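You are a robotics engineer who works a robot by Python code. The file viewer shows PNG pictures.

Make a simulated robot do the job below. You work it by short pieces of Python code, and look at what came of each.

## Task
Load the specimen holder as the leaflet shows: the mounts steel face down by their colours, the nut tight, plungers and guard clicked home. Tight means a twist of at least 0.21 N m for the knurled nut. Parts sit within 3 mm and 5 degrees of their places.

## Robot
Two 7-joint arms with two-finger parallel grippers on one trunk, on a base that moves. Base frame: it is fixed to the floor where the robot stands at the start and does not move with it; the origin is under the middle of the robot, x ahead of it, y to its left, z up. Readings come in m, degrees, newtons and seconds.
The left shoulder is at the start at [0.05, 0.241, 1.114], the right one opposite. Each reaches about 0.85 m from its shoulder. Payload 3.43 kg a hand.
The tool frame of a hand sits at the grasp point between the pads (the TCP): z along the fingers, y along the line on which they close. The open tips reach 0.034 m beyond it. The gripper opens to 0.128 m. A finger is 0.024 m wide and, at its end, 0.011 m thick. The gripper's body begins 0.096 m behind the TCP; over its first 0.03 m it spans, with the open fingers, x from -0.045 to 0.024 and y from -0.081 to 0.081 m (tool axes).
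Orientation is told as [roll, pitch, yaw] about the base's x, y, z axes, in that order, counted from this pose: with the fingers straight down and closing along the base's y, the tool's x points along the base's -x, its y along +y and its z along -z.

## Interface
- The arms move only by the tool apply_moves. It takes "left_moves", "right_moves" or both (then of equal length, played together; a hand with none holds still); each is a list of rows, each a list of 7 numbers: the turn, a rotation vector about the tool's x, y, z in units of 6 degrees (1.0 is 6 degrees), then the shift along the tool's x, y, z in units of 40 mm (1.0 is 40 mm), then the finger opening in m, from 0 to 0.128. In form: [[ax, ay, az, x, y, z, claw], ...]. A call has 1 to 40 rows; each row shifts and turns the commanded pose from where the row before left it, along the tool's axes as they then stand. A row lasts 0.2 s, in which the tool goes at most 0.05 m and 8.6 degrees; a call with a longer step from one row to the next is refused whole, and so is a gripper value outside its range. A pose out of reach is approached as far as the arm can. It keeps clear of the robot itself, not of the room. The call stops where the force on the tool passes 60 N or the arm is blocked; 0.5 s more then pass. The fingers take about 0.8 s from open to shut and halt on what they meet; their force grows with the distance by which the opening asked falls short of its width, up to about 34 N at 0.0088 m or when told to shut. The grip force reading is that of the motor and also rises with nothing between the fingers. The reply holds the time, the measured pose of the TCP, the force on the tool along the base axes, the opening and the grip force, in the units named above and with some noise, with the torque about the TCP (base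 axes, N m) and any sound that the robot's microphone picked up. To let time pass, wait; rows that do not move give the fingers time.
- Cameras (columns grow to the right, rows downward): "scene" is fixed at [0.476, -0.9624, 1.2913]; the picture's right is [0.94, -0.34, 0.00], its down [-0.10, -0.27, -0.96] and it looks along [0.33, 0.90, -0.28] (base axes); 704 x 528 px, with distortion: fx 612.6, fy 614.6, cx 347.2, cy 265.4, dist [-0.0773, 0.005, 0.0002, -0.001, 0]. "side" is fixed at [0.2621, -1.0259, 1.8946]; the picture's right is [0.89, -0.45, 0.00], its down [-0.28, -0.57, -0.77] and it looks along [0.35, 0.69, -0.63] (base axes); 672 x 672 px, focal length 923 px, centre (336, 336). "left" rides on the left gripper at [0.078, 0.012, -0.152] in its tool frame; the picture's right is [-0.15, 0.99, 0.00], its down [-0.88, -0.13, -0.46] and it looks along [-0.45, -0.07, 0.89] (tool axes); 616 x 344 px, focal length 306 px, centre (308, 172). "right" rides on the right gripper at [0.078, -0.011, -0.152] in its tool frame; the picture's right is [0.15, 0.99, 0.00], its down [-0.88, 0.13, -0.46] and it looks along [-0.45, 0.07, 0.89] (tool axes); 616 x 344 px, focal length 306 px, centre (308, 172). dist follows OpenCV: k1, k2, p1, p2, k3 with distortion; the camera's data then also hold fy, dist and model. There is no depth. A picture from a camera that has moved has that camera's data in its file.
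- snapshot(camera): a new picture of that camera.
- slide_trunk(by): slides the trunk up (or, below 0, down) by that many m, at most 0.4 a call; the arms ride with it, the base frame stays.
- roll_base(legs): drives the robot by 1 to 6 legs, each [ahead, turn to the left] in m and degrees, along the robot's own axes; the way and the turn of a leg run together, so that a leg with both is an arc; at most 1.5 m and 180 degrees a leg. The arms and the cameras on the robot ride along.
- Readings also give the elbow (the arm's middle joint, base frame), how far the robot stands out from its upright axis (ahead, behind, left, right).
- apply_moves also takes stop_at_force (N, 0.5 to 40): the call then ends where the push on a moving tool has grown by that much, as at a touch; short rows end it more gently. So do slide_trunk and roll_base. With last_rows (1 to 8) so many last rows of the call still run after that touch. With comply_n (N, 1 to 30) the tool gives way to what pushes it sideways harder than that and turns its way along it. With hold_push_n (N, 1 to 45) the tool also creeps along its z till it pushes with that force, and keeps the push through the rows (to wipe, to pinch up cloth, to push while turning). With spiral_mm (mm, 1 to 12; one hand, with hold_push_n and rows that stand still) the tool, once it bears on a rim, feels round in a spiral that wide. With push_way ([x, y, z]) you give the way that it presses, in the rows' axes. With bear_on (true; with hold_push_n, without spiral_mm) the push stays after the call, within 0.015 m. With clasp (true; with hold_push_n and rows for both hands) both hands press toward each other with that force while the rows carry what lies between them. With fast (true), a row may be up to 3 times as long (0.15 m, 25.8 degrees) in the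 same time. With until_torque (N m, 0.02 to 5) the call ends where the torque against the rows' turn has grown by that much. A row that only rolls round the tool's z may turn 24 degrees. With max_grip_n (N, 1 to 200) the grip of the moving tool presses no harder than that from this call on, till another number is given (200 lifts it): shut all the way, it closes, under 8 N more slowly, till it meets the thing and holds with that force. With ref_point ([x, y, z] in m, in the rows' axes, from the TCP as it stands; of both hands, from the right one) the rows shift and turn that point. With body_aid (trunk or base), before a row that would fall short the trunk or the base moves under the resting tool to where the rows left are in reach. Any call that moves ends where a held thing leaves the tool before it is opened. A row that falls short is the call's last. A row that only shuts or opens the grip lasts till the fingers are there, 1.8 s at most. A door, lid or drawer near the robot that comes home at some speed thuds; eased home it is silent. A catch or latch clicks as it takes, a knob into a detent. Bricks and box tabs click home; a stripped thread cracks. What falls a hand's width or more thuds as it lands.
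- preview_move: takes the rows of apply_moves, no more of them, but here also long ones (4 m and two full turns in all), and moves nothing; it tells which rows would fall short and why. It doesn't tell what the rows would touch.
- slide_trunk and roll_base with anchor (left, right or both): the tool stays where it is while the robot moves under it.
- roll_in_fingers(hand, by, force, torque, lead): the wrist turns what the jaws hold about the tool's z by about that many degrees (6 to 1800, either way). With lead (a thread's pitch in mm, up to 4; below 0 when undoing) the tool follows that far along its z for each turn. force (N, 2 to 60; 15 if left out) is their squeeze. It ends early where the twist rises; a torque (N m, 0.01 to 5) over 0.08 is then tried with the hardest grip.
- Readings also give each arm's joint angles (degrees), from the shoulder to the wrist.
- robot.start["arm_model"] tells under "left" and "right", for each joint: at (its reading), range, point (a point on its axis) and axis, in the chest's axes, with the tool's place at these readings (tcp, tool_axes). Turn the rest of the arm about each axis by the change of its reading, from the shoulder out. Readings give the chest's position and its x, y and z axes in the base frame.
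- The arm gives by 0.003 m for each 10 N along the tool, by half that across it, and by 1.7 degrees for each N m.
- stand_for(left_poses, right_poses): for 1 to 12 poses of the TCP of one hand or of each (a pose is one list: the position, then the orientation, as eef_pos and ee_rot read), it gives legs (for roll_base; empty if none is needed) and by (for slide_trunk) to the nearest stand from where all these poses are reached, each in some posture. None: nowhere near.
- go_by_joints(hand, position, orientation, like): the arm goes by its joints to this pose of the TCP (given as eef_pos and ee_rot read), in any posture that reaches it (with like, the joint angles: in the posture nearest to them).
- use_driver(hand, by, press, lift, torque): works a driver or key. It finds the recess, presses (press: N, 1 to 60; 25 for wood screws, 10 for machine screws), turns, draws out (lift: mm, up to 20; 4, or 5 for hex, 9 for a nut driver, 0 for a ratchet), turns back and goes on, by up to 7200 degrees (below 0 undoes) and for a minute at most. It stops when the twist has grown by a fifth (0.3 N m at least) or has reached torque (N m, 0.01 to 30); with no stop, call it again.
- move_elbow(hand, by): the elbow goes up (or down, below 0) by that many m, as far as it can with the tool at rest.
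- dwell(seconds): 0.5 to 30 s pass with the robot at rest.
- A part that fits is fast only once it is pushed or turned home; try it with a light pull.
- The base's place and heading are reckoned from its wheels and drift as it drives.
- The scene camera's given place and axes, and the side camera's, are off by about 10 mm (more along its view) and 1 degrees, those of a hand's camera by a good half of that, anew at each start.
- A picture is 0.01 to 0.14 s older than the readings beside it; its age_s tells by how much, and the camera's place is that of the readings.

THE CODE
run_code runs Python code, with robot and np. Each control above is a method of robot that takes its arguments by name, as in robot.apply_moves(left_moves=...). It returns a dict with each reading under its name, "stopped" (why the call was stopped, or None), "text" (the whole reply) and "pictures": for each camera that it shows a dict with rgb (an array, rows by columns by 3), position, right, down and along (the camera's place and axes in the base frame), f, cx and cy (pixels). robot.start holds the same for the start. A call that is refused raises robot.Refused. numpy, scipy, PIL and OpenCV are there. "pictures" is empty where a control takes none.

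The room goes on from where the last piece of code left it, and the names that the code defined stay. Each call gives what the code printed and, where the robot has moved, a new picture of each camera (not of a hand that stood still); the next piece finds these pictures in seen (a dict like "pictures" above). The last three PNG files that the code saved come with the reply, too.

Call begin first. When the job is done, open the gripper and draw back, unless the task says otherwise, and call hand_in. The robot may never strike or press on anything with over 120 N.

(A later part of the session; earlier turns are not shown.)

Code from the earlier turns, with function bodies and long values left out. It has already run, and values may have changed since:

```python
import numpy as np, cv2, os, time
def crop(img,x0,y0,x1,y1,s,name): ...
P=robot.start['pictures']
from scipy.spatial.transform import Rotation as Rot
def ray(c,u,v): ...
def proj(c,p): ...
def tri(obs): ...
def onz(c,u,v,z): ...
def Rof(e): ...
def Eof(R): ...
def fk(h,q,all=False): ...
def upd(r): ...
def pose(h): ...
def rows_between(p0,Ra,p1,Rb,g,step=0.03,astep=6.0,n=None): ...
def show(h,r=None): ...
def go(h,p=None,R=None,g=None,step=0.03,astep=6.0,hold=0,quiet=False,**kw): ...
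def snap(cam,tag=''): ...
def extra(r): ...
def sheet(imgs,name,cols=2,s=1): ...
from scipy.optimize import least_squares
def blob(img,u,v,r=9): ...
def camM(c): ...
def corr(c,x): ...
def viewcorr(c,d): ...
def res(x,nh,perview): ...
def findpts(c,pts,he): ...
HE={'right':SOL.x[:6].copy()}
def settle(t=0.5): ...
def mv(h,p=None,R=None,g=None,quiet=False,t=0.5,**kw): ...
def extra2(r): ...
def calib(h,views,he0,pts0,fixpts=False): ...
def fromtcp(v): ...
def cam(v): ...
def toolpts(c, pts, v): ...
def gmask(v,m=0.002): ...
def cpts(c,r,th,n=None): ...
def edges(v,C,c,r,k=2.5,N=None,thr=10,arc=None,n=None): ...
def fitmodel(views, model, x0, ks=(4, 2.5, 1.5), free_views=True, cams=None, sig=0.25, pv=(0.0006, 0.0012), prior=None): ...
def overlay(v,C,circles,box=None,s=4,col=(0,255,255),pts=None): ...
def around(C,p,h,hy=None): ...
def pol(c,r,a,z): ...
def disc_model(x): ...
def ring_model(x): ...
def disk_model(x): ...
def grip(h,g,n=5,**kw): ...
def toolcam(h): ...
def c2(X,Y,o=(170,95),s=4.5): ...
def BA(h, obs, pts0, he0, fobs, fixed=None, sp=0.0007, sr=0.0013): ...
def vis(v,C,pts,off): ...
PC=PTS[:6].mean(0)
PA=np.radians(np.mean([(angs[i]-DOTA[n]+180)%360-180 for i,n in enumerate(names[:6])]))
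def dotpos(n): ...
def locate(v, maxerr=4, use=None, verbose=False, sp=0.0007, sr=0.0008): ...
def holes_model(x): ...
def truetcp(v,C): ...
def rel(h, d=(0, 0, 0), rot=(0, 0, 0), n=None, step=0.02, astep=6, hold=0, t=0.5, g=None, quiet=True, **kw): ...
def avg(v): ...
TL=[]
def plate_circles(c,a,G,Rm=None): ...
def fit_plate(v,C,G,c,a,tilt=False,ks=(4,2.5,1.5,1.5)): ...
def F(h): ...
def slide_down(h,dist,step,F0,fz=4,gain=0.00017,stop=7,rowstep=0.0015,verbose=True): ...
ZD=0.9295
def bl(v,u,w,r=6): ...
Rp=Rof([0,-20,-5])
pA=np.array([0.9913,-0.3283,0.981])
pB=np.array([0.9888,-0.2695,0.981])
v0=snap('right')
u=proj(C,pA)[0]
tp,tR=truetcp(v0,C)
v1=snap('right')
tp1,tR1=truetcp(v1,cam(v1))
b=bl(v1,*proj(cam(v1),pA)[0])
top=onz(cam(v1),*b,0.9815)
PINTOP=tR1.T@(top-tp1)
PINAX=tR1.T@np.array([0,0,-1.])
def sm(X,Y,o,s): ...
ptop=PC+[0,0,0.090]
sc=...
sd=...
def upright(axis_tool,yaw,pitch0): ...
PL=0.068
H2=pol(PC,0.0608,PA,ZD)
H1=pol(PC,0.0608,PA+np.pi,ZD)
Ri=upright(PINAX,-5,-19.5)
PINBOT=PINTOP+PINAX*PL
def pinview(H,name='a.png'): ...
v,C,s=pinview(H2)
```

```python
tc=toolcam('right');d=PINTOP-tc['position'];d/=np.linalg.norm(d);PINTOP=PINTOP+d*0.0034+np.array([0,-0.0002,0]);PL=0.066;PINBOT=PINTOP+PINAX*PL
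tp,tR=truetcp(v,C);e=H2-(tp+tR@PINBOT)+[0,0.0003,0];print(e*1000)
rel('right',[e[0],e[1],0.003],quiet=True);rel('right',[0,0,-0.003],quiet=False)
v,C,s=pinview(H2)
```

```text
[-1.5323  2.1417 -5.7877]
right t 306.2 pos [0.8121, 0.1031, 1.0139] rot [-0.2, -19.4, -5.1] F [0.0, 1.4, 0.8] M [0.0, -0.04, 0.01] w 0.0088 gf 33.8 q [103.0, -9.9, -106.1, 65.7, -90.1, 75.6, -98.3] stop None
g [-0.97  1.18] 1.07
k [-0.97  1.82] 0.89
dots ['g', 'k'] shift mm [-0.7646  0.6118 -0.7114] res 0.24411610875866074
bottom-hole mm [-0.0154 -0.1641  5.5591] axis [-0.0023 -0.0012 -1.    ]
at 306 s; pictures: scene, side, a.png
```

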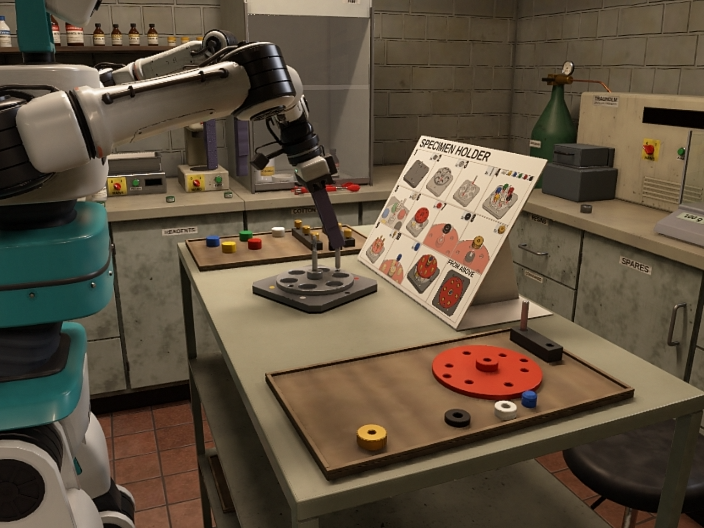

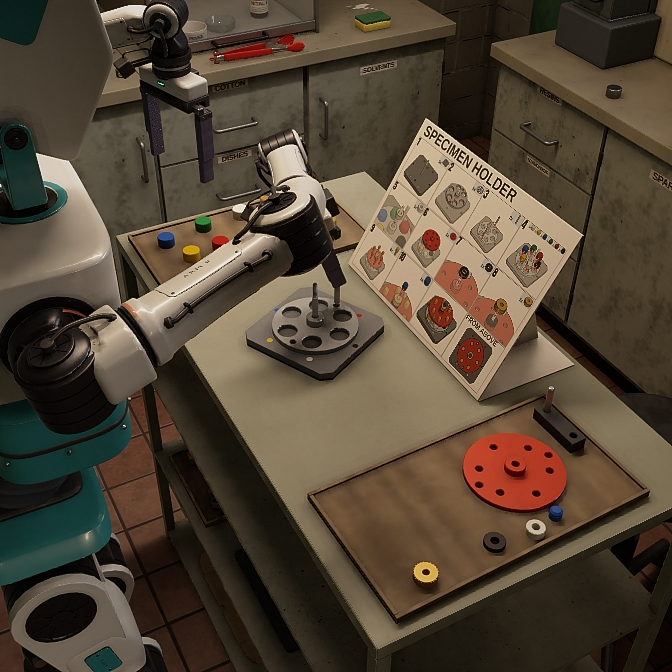

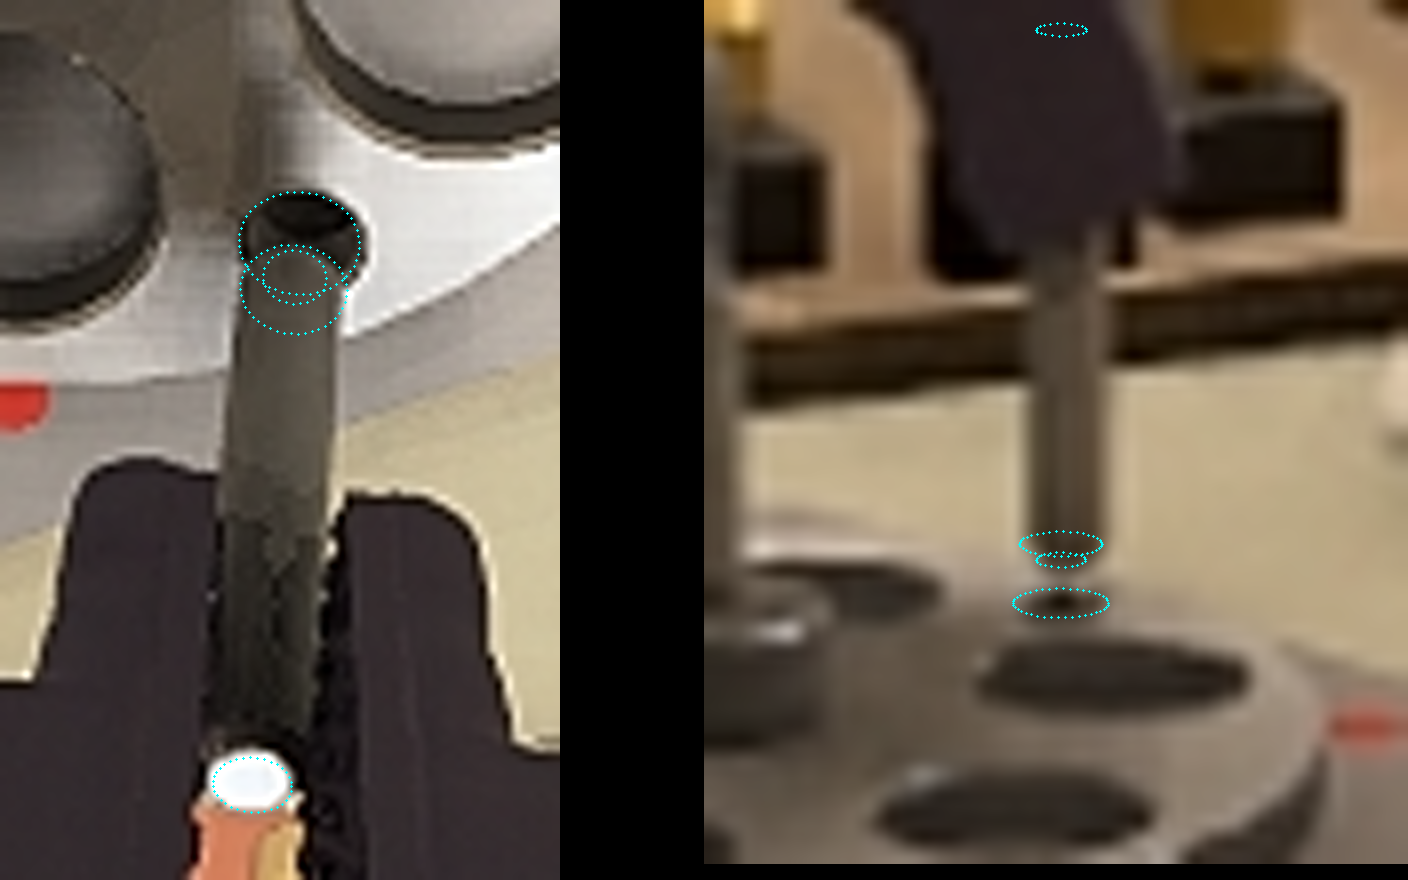

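```python
rel('right',[-0.0006,0.0004,-0.003])
slide_down('right',0.032,0.003,np.array([0,0,-0.4]),fz=4,stop=7,rowstep=0.001)
v,C,s=pinview(H2)
```

```text
0.003 [0.811, 0.1032, 1.0079] [ 0.  -0.2  0.2] [0.03, 0.04, 0.01] 0.0088
0.006 [0.8099, 0.104, 1.006] [1.3 0.9 0.8] [0.05, -0.07, -0.03] 0.0088
0.009 [0.811, 0.1041, 1.0028] [ 0.1 -0.7 -0.1] [-0.04, 0.02, -0.03] 0.0088
0.012 [0.8115, 0.1043, 0.9987] [-0.5  0.3  0.3] [-0.01, -0.02, -0.01] 0.0088
0.015 [0.8112, 0.1057, 0.9963] [ 1.9 -0.8  0.7] [0.0, -0.15, 0.02] 0.0088
0.018 [0.8105, 0.1058, 0.9925] [ 0.8 -0.2  0.3] [-0.03, -0.05, -0.01] 0.0088
0.021 [0.8112, 0.1045, 0.9903] [ 1.6 -1.4  0.6] [-0.09, -0.17, -0.03] 0.0088
0.024 [0.8107, 0.1041, 0.9874] [2.2 0.2 0.8] [-0.03, -0.15, -0.03] 0.0088
0.027 [0.811, 0.105, 0.9866] [ 0.9 -0.4  4.1] [-0.01, -0.07, -0.03] 0.0088
g [0.51 1.54] 1.04
k [0.29 1.99] 0.75
dots ['g'] shift mm [-0.7702 -0.4275 -0.5838] res 0.026823633741244638
bottom-hole mm [ -0.6537   0.6255 -21.5445] axis [ 0.0014 -0.0028 -1.    ]
at 323 s; pictures: scene, right, side, a.png
```

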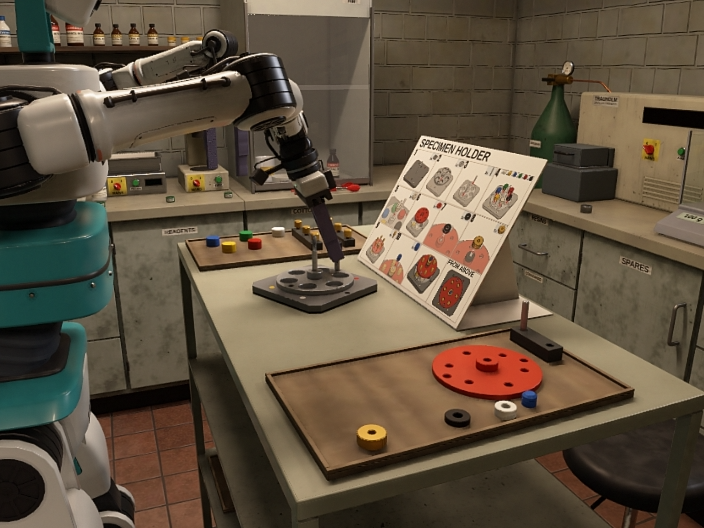

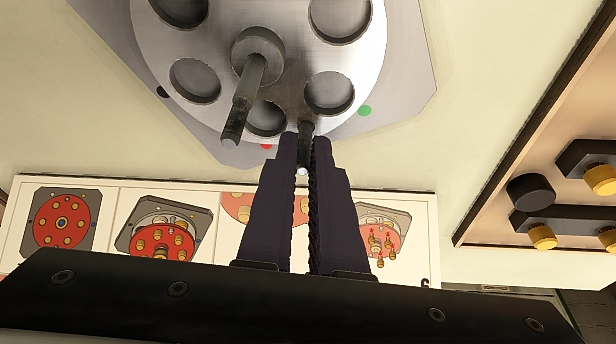

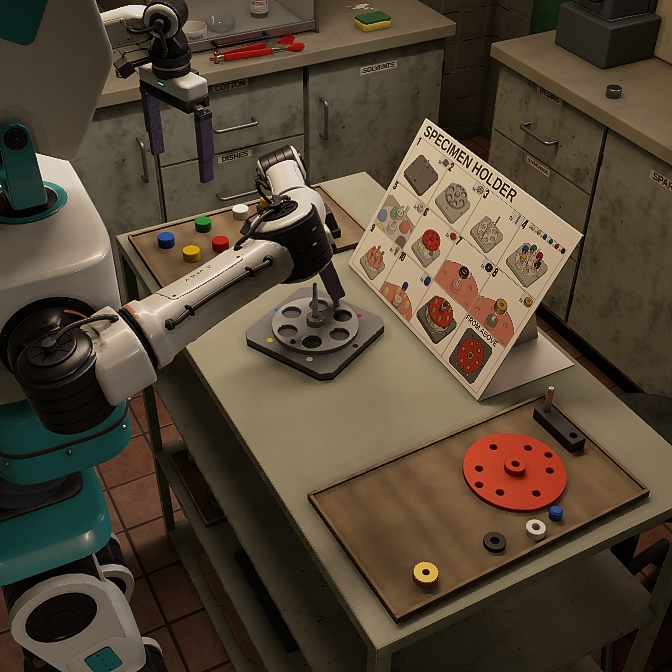

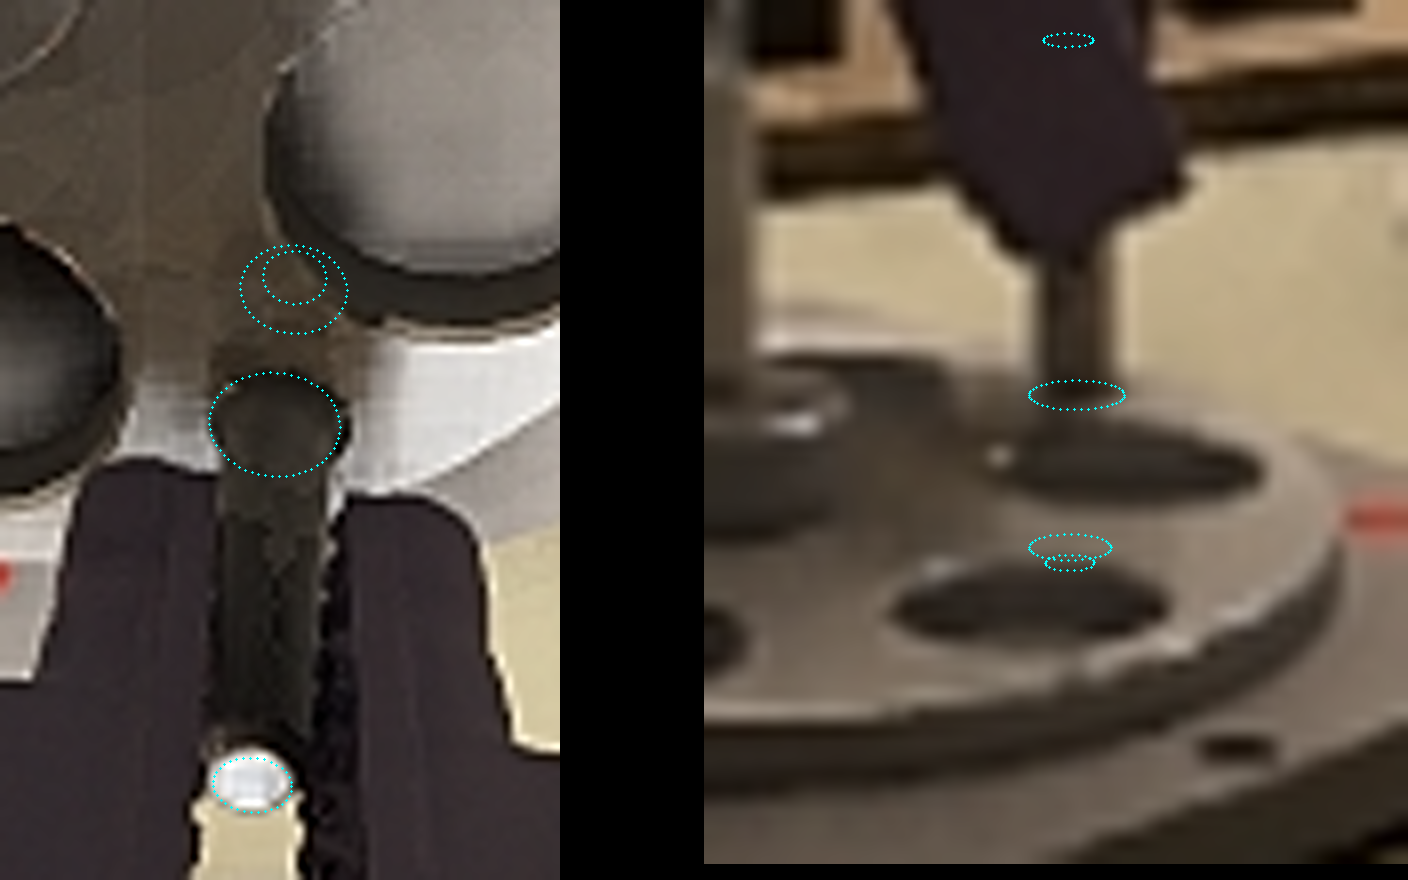

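```python
slide_down('right',0.005,0.0015,np.array([0,0,-0.4]),fz=13,stop=18,rowstep=0.001)
rel('right',[0,0,0.0035],quiet=False)
grip('right',0.034)
rel('right',[0,0,0.11],step=0.015)
mv('right',[0.82,-0.28,1.09],Rp,step=0.03)
pB=np.array([0.9915,-0.2695,0.979])
tB=pB-[0,0,0.011]-0.022*Rp[:,2]
mv('right',[0.93,-0.275,1.04],Rof([0,-20,-2]),step=0.02)
Rp=Rof([0,-20,-2]);tB=pB-[0,0,0.011]-0.022*Rp[:,2]
mv('right',tB+[-0.012,0,0.045],Rp,step=0.01,stop_at_force=4)
```

```text
0.0015 [0.8109, 0.1051, 0.9866] [ 1.1 -0.3  8.5] [-0.04, -0.1, -0.01] 0.0088
0.003 [0.8107, 0.1052, 0.9865] [ 0.5 -1.5 10. ] [-0.09, -0.16, -0.02] 0.0088
0.0045 [0.8108, 0.1053, 0.9865] [-0.6 -1.7 11.7] [-0.1, -0.13, -0.04] 0.0088
0.005 [0.8106, 0.1051, 0.9865] [ 0.   0.6 13.8] [-0.03, -0.18, 0.02] 0.0088
right t 329.3 pos [0.8109, 0.1052, 0.9866] rot [-0.1, -19.9, -5.3] F [0.6, -1.4, 7.5] M [-0.05, -0.09, -0.02] w 0.0088 gf 33.4 q [100.4, -10.5, -108.1, 65.9, -92.2, 73.4, -96.5] stop None
right t 331.9 pos [0.811, 0.1052, 0.9868] rot [-0.2, -19.5, -5.2] F [-0.5, -0.3, -0.8] M [0.0, 0.01, 0.02] w 0.0335 gf 0.0 q [100.5, -10.5, -108.0, 65.9, -92.1, 73.5, -96.7] stop None
right t 337.9 pos [0.8203, -0.2782, 1.0885] rot [0.0, -19.8, -4.7] F [0.1, 0.3, -0.3] M [0.01, 0.0, -0.02] w 0.0335 gf 0.1 q [114.2, 53.0, -106.2, 100.7, -90.8, 78.3, -127.9] stop None
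right t 340.0 pos [0.93, -0.2768, 1.0413] rot [0.2, -20.3, -2.3] F [0.8, 0.3, 0.2] M [0.03, 0.0, 0.02] w 0.0335 gf 0.0 q [103.8, 37.8, -106.7, 70.8, -88.7, 69.2, -144.1] stop None
right t 342.7 pos [0.9724, -0.2685, 1.034] rot [-0.2, -20.1, -1.9] F [-0.8, 0.1, -0.4] M [0.02, 0.0, 0.03] w 0.0335 gf 0.1 q [99.8, 28.4, -105.0, 53.3, -86.4, 69.3, -152.3] stop None
at 343 s; pictures: scene, right, side
```

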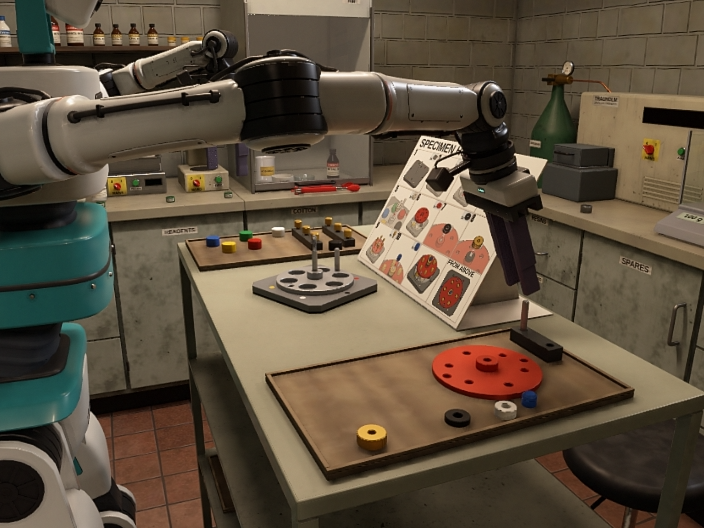

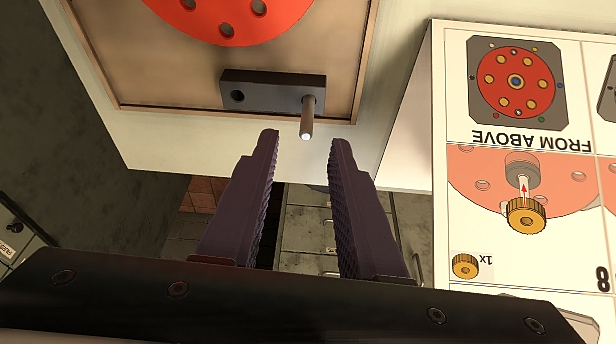

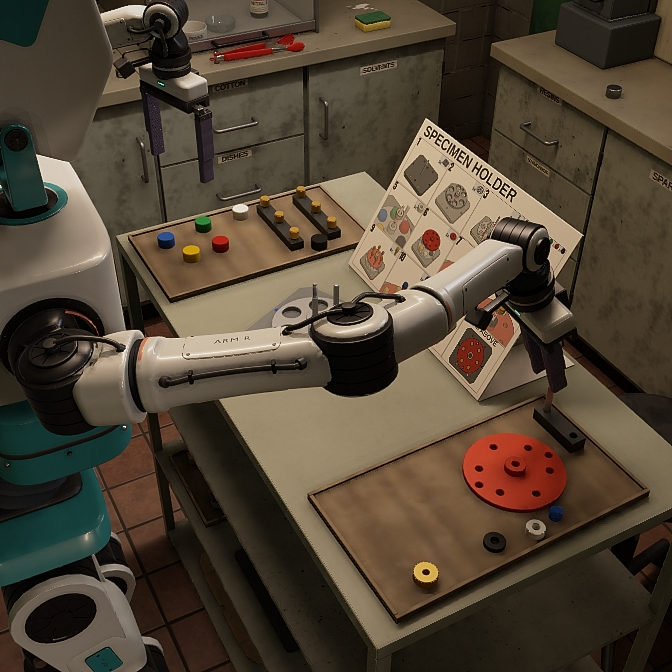

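```python
mv('right',tB+[0,0,0.03],Rp,step=0.008,stop_at_force=4)
mv('right',tB,Rp,step=0.008,stop_at_force=4)
def pinoff():
    v=snap('right');C=cam(v);b=bl(v,*proj(C,pB)[0]);b=bl(v,*b);tp,tR=truetcp(v,C);top=onz(C,*b,0.979);o=tR.T@(top-tp);print(top,o*1000);return v,o,tR
v0,o,tR=pinoff()
if abs(o[1]-0.0002)>0.0007:
    rel('right',tR[:,1]*(o[1]-0.0002),quiet=False);v0,o,tR=pinoff()
grip('right',0.0,n=6)
v1,o,tR=pinoff();PINTOP=o+[0,-0.0002,0];PINAX=tR.T@np.array([0,0,-1.]);PINBOT=PINTOP+PINAX*PL
rel('right',[0,0,0.012],step=0.002,quiet=False,stop_at_force=6)
rel('right',[0,0,0.04],step=0.004,quiet=False,stop_at_force=6)
v=snap('right')
sheet([overlay(w,cam(w),[],(260,70,350,200),6) for w in(v0,v1,v)],'a.png',3)
```

```text
right t 344.4 pos [0.9843, -0.2701, 1.0187] rot [-0.1, -19.4, -2.0] F [0.0, -0.2, 0.0] M [-0.01, 0.01, 0.04] w 0.0335 gf 0.1 q [97.3, 25.2, -104.3, 46.3, -85.4, 68.6, -156.1] stop None
right t 346.5 pos [0.9842, -0.2682, 0.9877] rot [0.2, -20.1, -2.0] F [-0.9, -0.8, 0.8] M [0.01, -0.03, -0.02] w 0.0335 gf 0.1 q [94.5, 25.7, -104.8, 47.6, -86.7, 64.8, -154.7] stop None
[ 0.9899 -0.269   0.979 ] [-2.1922 -0.1727 10.0383]
right t 348.7 pos [0.9842, -0.2682, 0.9878] rot [0.2, -20.1, -2.0] F [-0.3, 0.5, -0.2] M [-0.03, -0.02, -0.01] w 0.0081 gf 34.5 q [94.5, 25.7, -104.8, 47.6, -86.7, 64.9, -154.6] stop None
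[ 0.9907 -0.2686  0.979 ] [-2.9275  0.2368 10.3889]
right t 351.1 pos [0.9848, -0.2678, 1.0002] rot [0.2, -20.1, -2.0] F [-0.7, -1.0, -0.7] M [0.0, 0.01, -0.01] w 0.0081 gf 34.1 q [95.7, 25.9, -104.4, 47.9, -86.5, 66.2, -154.7] stop None
right t 354.2 pos [0.9841, -0.2696, 1.0395] rot [0.1, -20.0, -2.0] F [-0.4, -0.1, 0.9] M [0.03, -0.02, -0.03] w 0.0081 gf 34.2 q [99.1, 25.9, -103.4, 47.6, -85.7, 70.2, -155.6] stop None
at 354 s; pictures: scene, right, side, a.png
```

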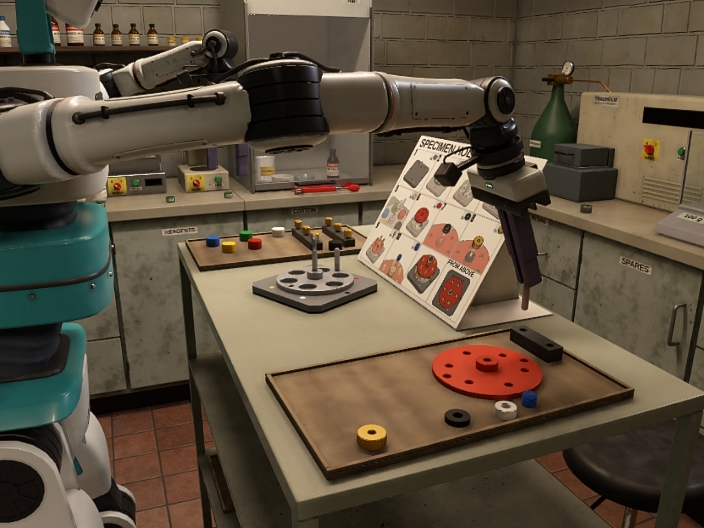

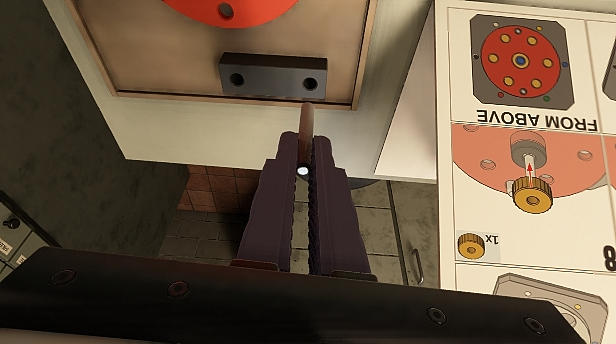

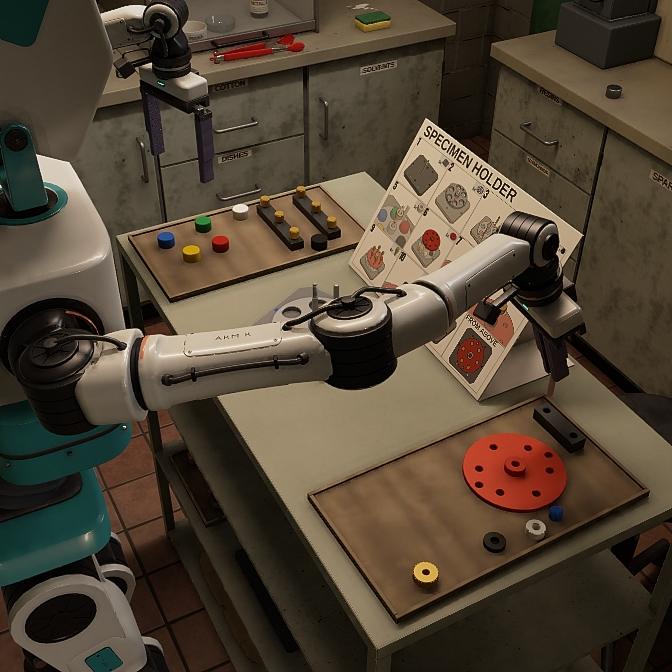

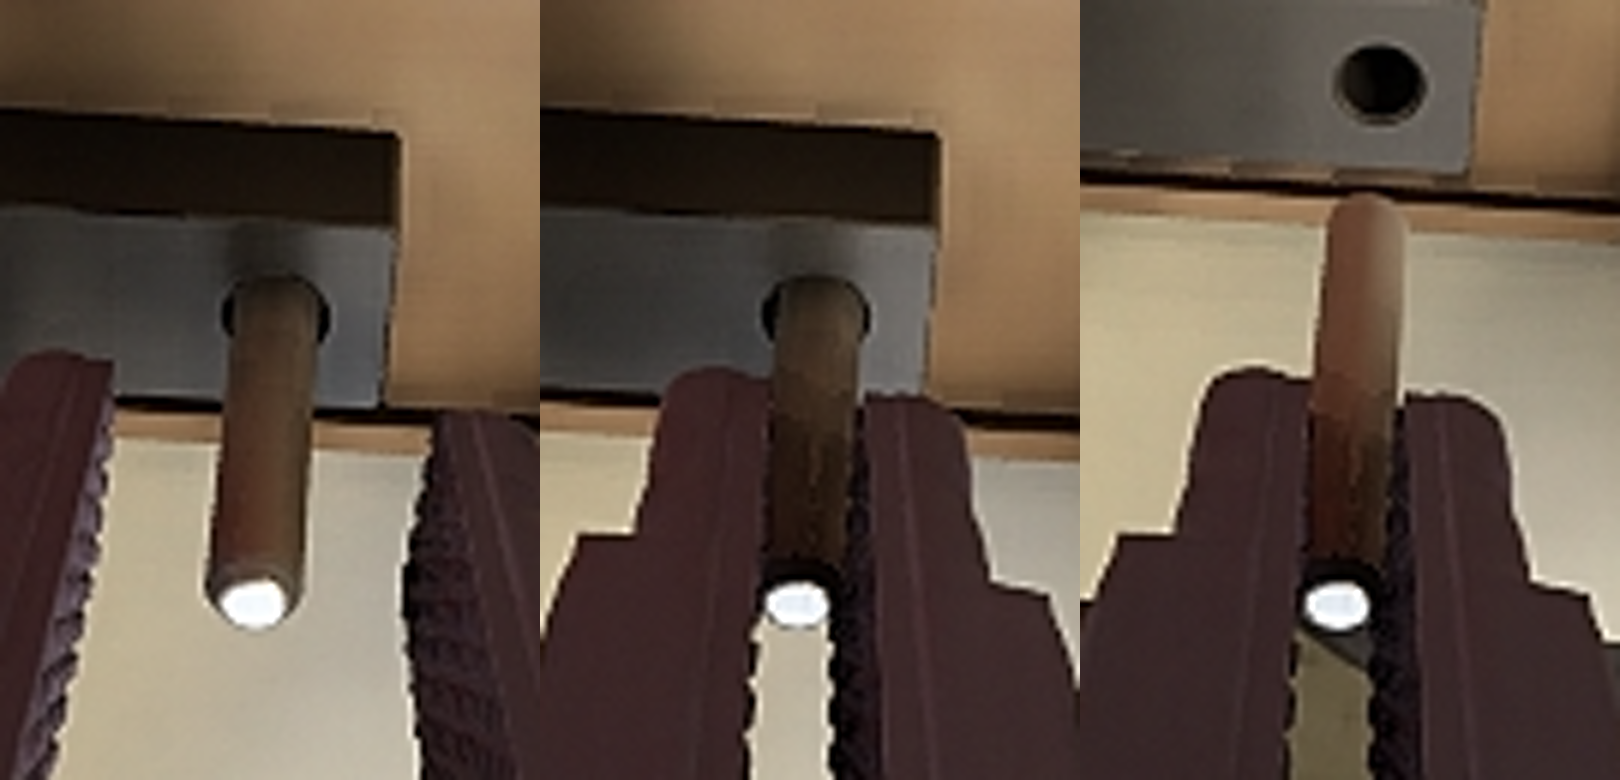

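```python
Ri=upright(PINAX,-5,-20)
mv('right',[0.90,-0.275,1.075],Ri,step=0.02)
mv('right',[0.72,-0.20,1.09],Ri,step=0.025)
mv('right',H1+[0,0,0.07]-Ri@PINBOT,Ri,step=0.025)
mv('right',H1+[0,0,0.008]-Ri@PINBOT,Ri,step=0.008)
v,C,s=pinview(H1)
```

```text
right t 356.1 pos [0.8999, -0.274, 1.0741] rot [0.4, -20.4, -5.1] F [-0.4, -0.6, -0.5] M [0.03, -0.01, -0.04] w 0.0081 gf 33.3 q [109.0, 41.8, -106.8, 80.0, -89.1, 73.5, -136.6] stop None
right t 358.6 pos [0.7199, -0.1997, 1.0917] rot [-0.1, -20.0, -5.0] F [-0.4, -0.6, -0.2] M [-0.01, 0.01, 0.01] w 0.0086 gf 33.7 q [118.8, 51.2, -104.5, 123.3, -90.1, 82.4, -103.6] stop None
right t 361.6 pos [0.7063, 0.0454, 1.0736] rot [0.2, -20.1, -5.1] F [0.3, 0.1, -0.7] M [-0.01, 0.02, 0.02] w 0.0086 gf 34.4 q [114.5, 5.0, -100.5, 100.9, -87.3, 80.9, -79.6] stop None
right t 364.1 pos [0.7085, 0.0443, 1.0142] rot [0.1, -20.2, -5.1] F [0.4, -0.2, -1.2] M [0.02, -0.01, 0.01] w 0.0086 gf 33.4 q [109.0, 3.6, -105.8, 101.8, -94.0, 76.4, -76.0] stop None
w [-1.04  1.26] 1.14
y [-1.2   1.32] 1.1
b [-1.17  1.11] 1.04
dots ['w', 'y', 'b'] shift mm [-0.737   0.7115 -0.5253] res 0.07994066455768234
bottom-hole mm [-0.1369 -0.6606  9.6416] axis [ 0.0002 -0.0008 -1.    ]
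at 364 s; pictures: scene, right, side, a.png
```

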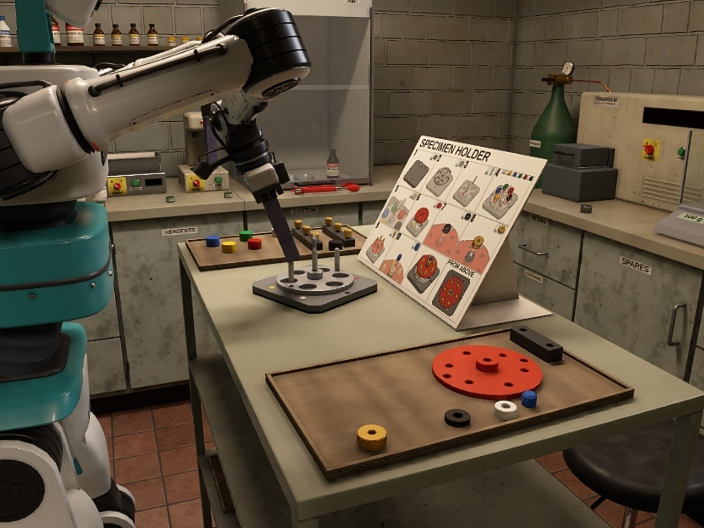

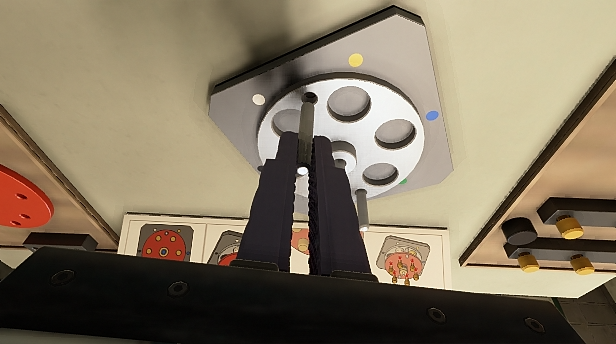

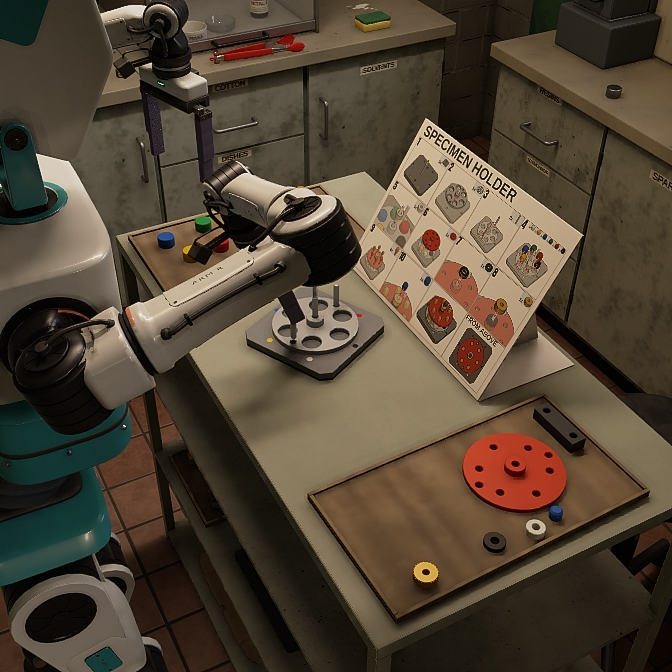

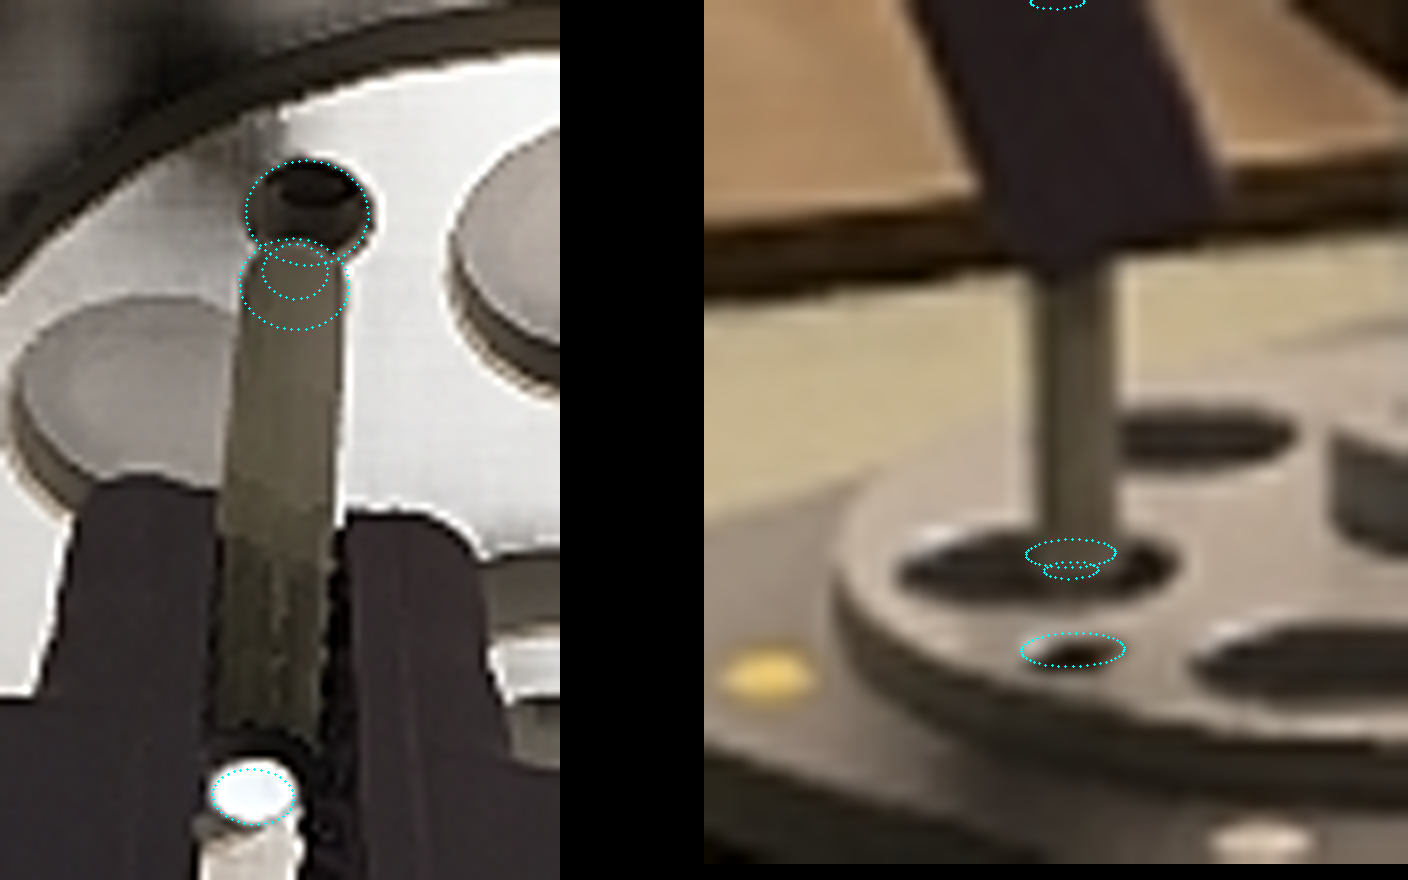

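```python
rel('right',[-0.0005,0.0009,-0.006],step=0.002)
slide_down('right',0.033,0.003,np.array([0,0,-0.4]),fz=9,stop=14,rowstep=0.001)
v,C,s=pinview(H1)
```

```text
0.003 [0.7099, 0.047, 1.0037] [-0.7 -0.3 -0.4] [0.03, 0.02, 0.01] 0.0086
0.006 [0.7089, 0.0454, 1.0014] [-1.9  0.8  0.2] [0.0, 0.17, 0.0] 0.0086
0.009 [0.7087, 0.0455, 0.9979] [-2.6 -1.3  0.5] [-0.06, 0.19, 0.0] 0.0086
0.012 [0.7087, 0.0456, 0.994] [0.2 0.4 0.8] [-0.01, 0.02, 0.01] 0.0086
0.015 [0.7084, 0.0469, 0.9909] [-0.6 -1.5  0.1] [-0.06, 0.04, 0.01] 0.0086
0.018 [0.7096, 0.0457, 0.988] [ 0.6 -1.2  0.1] [-0.06, 0.03, -0.04] 0.0086
0.021 [0.7072, 0.0451, 0.9859] [ 0.8 -0.3  0.3] [0.02, 0.04, -0.01] 0.0086
0.024 [0.7077, 0.0461, 0.9831] [-0.7  0.1  2.7] [-0.01, 0.05, 0.0] 0.0086
0.027 [0.7074, 0.0463, 0.983] [-0.1 -1.   9.2] [-0.09, -0.02, -0.01] 0.0086
w [0.73 0.83] 1.14
y [0.44 1.21] 1.08
b [0.02 0.78] 1.05
dots ['w', 'y', 'b'] shift mm [-0.9003 -0.4191  0.185 ] res 0.060114447737973364
bottom-hole mm [ -0.4941   0.0392 -20.7009] axis [ 0.0056  0.0039 -1.    ]
at 382 s; pictures: scene, right, side, a.png
```

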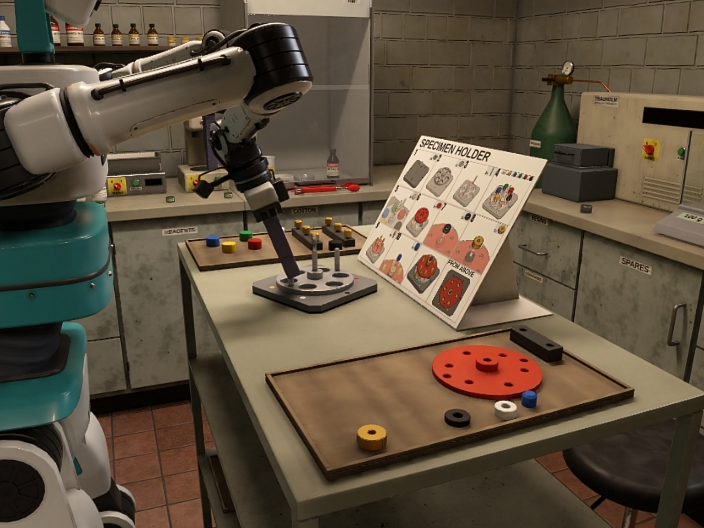

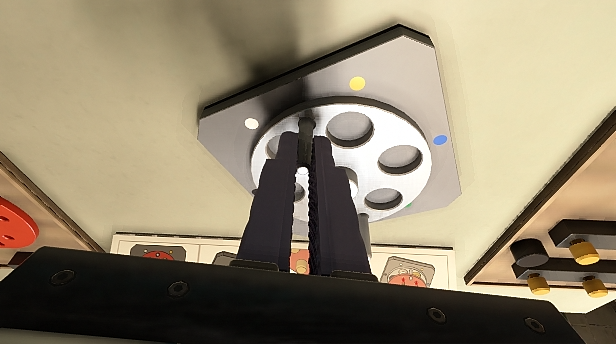

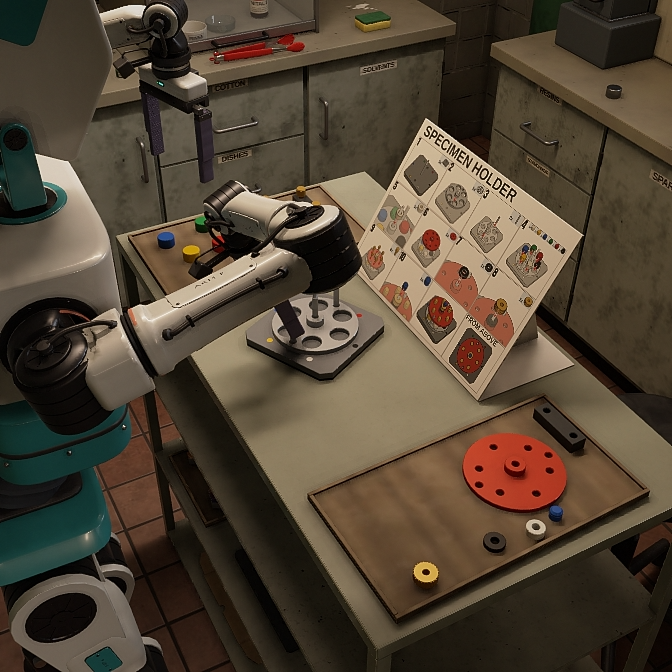

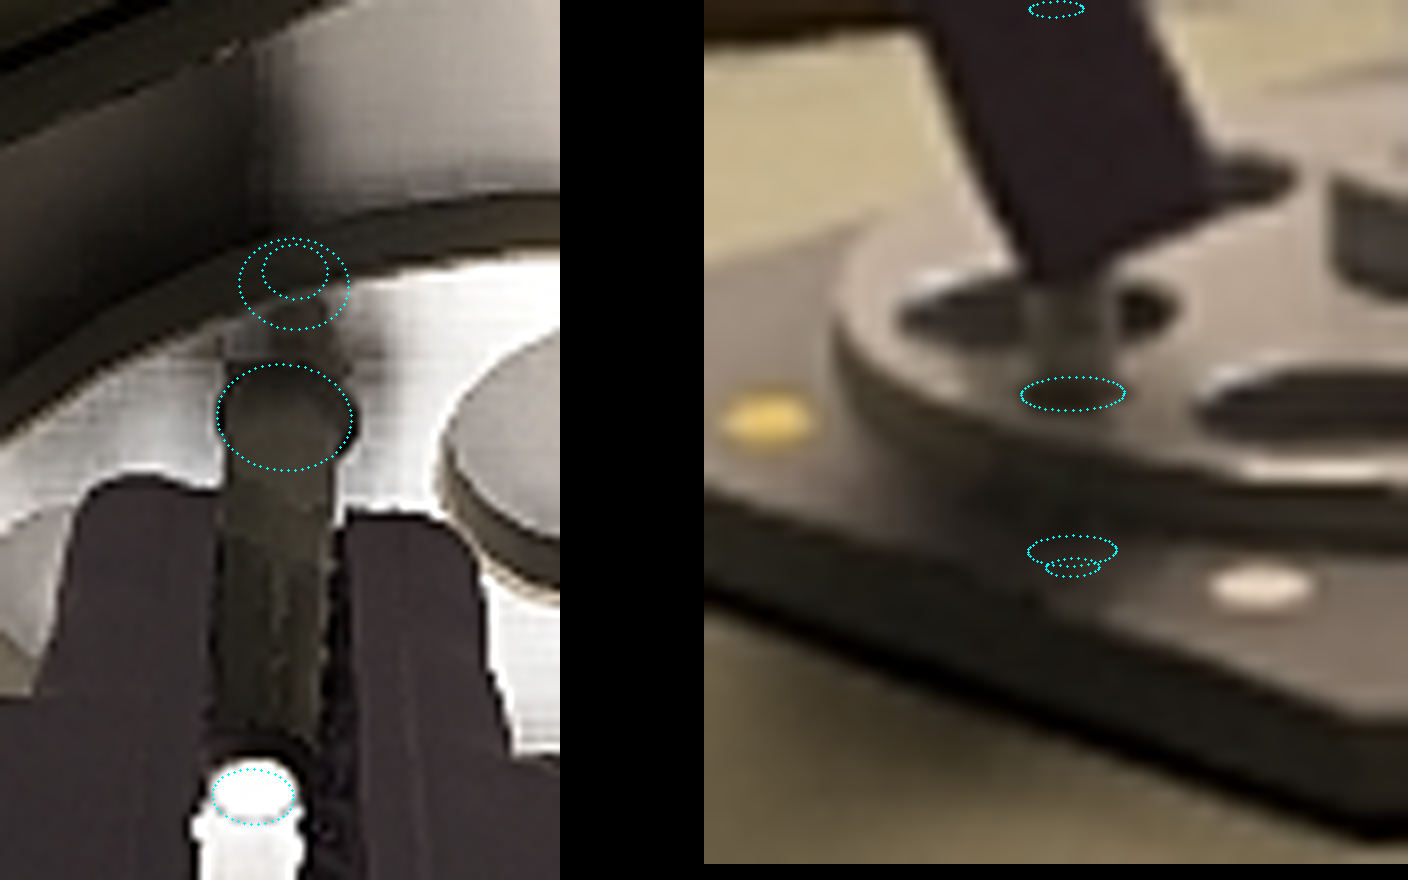

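```python
rel('right',[0,0,0.002]);grip('right',0.034)
rel('right',[0,0,0.10],step=0.015)
AV=[]
mv('right',[0.74,0.07,1.075],[0,0,-10],g=0.10);AV.append(snap('right'))
mv('right',[0.76,0.075,1.075],[0,0,-62]);AV.append(snap('right'))
mv('right',[0.78,0.08,1.075],[0,0,-130]);AV.append(snap('right'))
AC=[locate(w)[0] for w in AV]
for H in(H1,H2):
    p0=np.r_[H[:2],0.974]
    print(tri([(C,*bl(w,*proj(C,p0)[0],5)) for w,C in zip(AV,AC)]),H)
sheet([overlay(w,C,[(np.r_[H[:2],0.974],0.003,None) for H in(H1,H2)],around(C,PC+[0,0,0.03],100,85),3) for w,C in zip(AV,AC)],'a.png',2)
mv('right',[0.72,-0.25,1.10],[0,0,-60],g=0.05)
T=[cam(w) for w in TL]
ml={'y':{0:(234,48),2:(371,139)},'b':{1:(393,80),2:(300,177),4:(565,82)},'r':{0:(250,128),1:(269,19),2:(354,66),4:(467,27)},'g':{0:(347,124),1:(294,122),2:(254,91),3:(269,227)},'w':{0:(350,209),3:(239,161),4:(376,147),5:(371,53)},'k':{3:(414,22),6:(205,86)}}
MT={};ims=[]
def top_model(x): return [(x[:3],x[3],(60,180))]
for k,d in ml.items():
    p,e=tri([(T[j],*uv) for j,uv in d.items()]);js=list(d)
    x,Cs,info=fitmodel([TL[j] for j in js],top_model,list(p)+[0.015],ks=(3,2,1.5));print(k,p,x,info['med']);MT[k]=x
    ims+=[overlay(TL[j],Cs[i],top_model(x),around(Cs[i],x[:3],30),5) for i,j in enumerate(js[:2])]
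sheet(ims,'b.png',4)
```

```text
right t 385.1 pos [0.7072, 0.0462, 0.9831] rot [0.4, -20.4, -5.3] F [-1.5, -0.2, -0.4] M [-0.03, -0.01, 0.01] w 0.0338 gf 0.1 q [106.2, 2.7, -108.5, 102.2, -98.0, 74.2, -73.4] stop None
right t 389.2 pos [0.74, 0.0693, 1.0764] rot [0.0, 0.3, -9.6] F [-0.2, 0.3, -0.8] M [-0.01, 0.01, 0.02] w 0.0997 gf 0.0 q [106.1, -1.5, -95.5, 70.8, -72.7, 89.8, -98.7] stop None
right t 391.9 pos [0.7591, 0.0753, 1.0741] rot [-0.2, -0.2, -62.0] F [0.0, 0.9, 0.0] M [-0.01, -0.01, 0.01] w 0.0997 gf 0.1 q [107.6, -4.7, -100.4, 63.8, -69.1, 87.8, -51.3] stop None
right t 395.2 pos [0.7805, 0.0802, 1.0763] rot [-0.1, 0.0, -130.2] F [0.4, 0.8, 0.4] M [0.0, -0.01, -0.01] w 0.0997 gf 0.1 q [109.2, -8.3, -105.4, 55.6, -64.1, 86.5, 10.9] stop None
(array([0.715 , 0.0452, 0.9726]), [0.0001, 0.0002, 0.0001]) [0.7142 0.0453 0.9295]
(array([0.8213, 0.1033, 0.9727]), [0.0, 0.0001, 0.0001]) [0.8212 0.1031 0.9295]
right t 398.5 pos [0.7194, -0.2499, 1.0999] rot [0.2, -0.1, -60.1] F [0.8, -0.7, -0.1] M [0.02, 0.01, -0.02] w 0.0504 gf 0.0 q [117.0, 52.3, -104.0, 104.6, -72.5, 93.2, -68.8] stop None
y [0.6521 0.369  0.9286] [0.653  0.3688 0.9313 0.0155] 0.114
b [0.6236 0.4331 0.9225] [0.6251 0.433  0.9305 0.0154] 0.138
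r [0.7124 0.3772 0.926 ] [0.7122 0.3768 0.929  0.0157] 0.127
g [0.7064 0.4555 0.9254] [0.7059 0.4556 0.9281 0.0155] 0.18
w [0.7884 0.4661 0.9285] [0.7885 0.4657 0.9297 0.0159] 0.092
k [0.8823 0.3043 0.9262] [0.8828 0.3047 0.9307 0.0154] 0.14
at 398 s; pictures: scene, right, side, a.png, b.png
```

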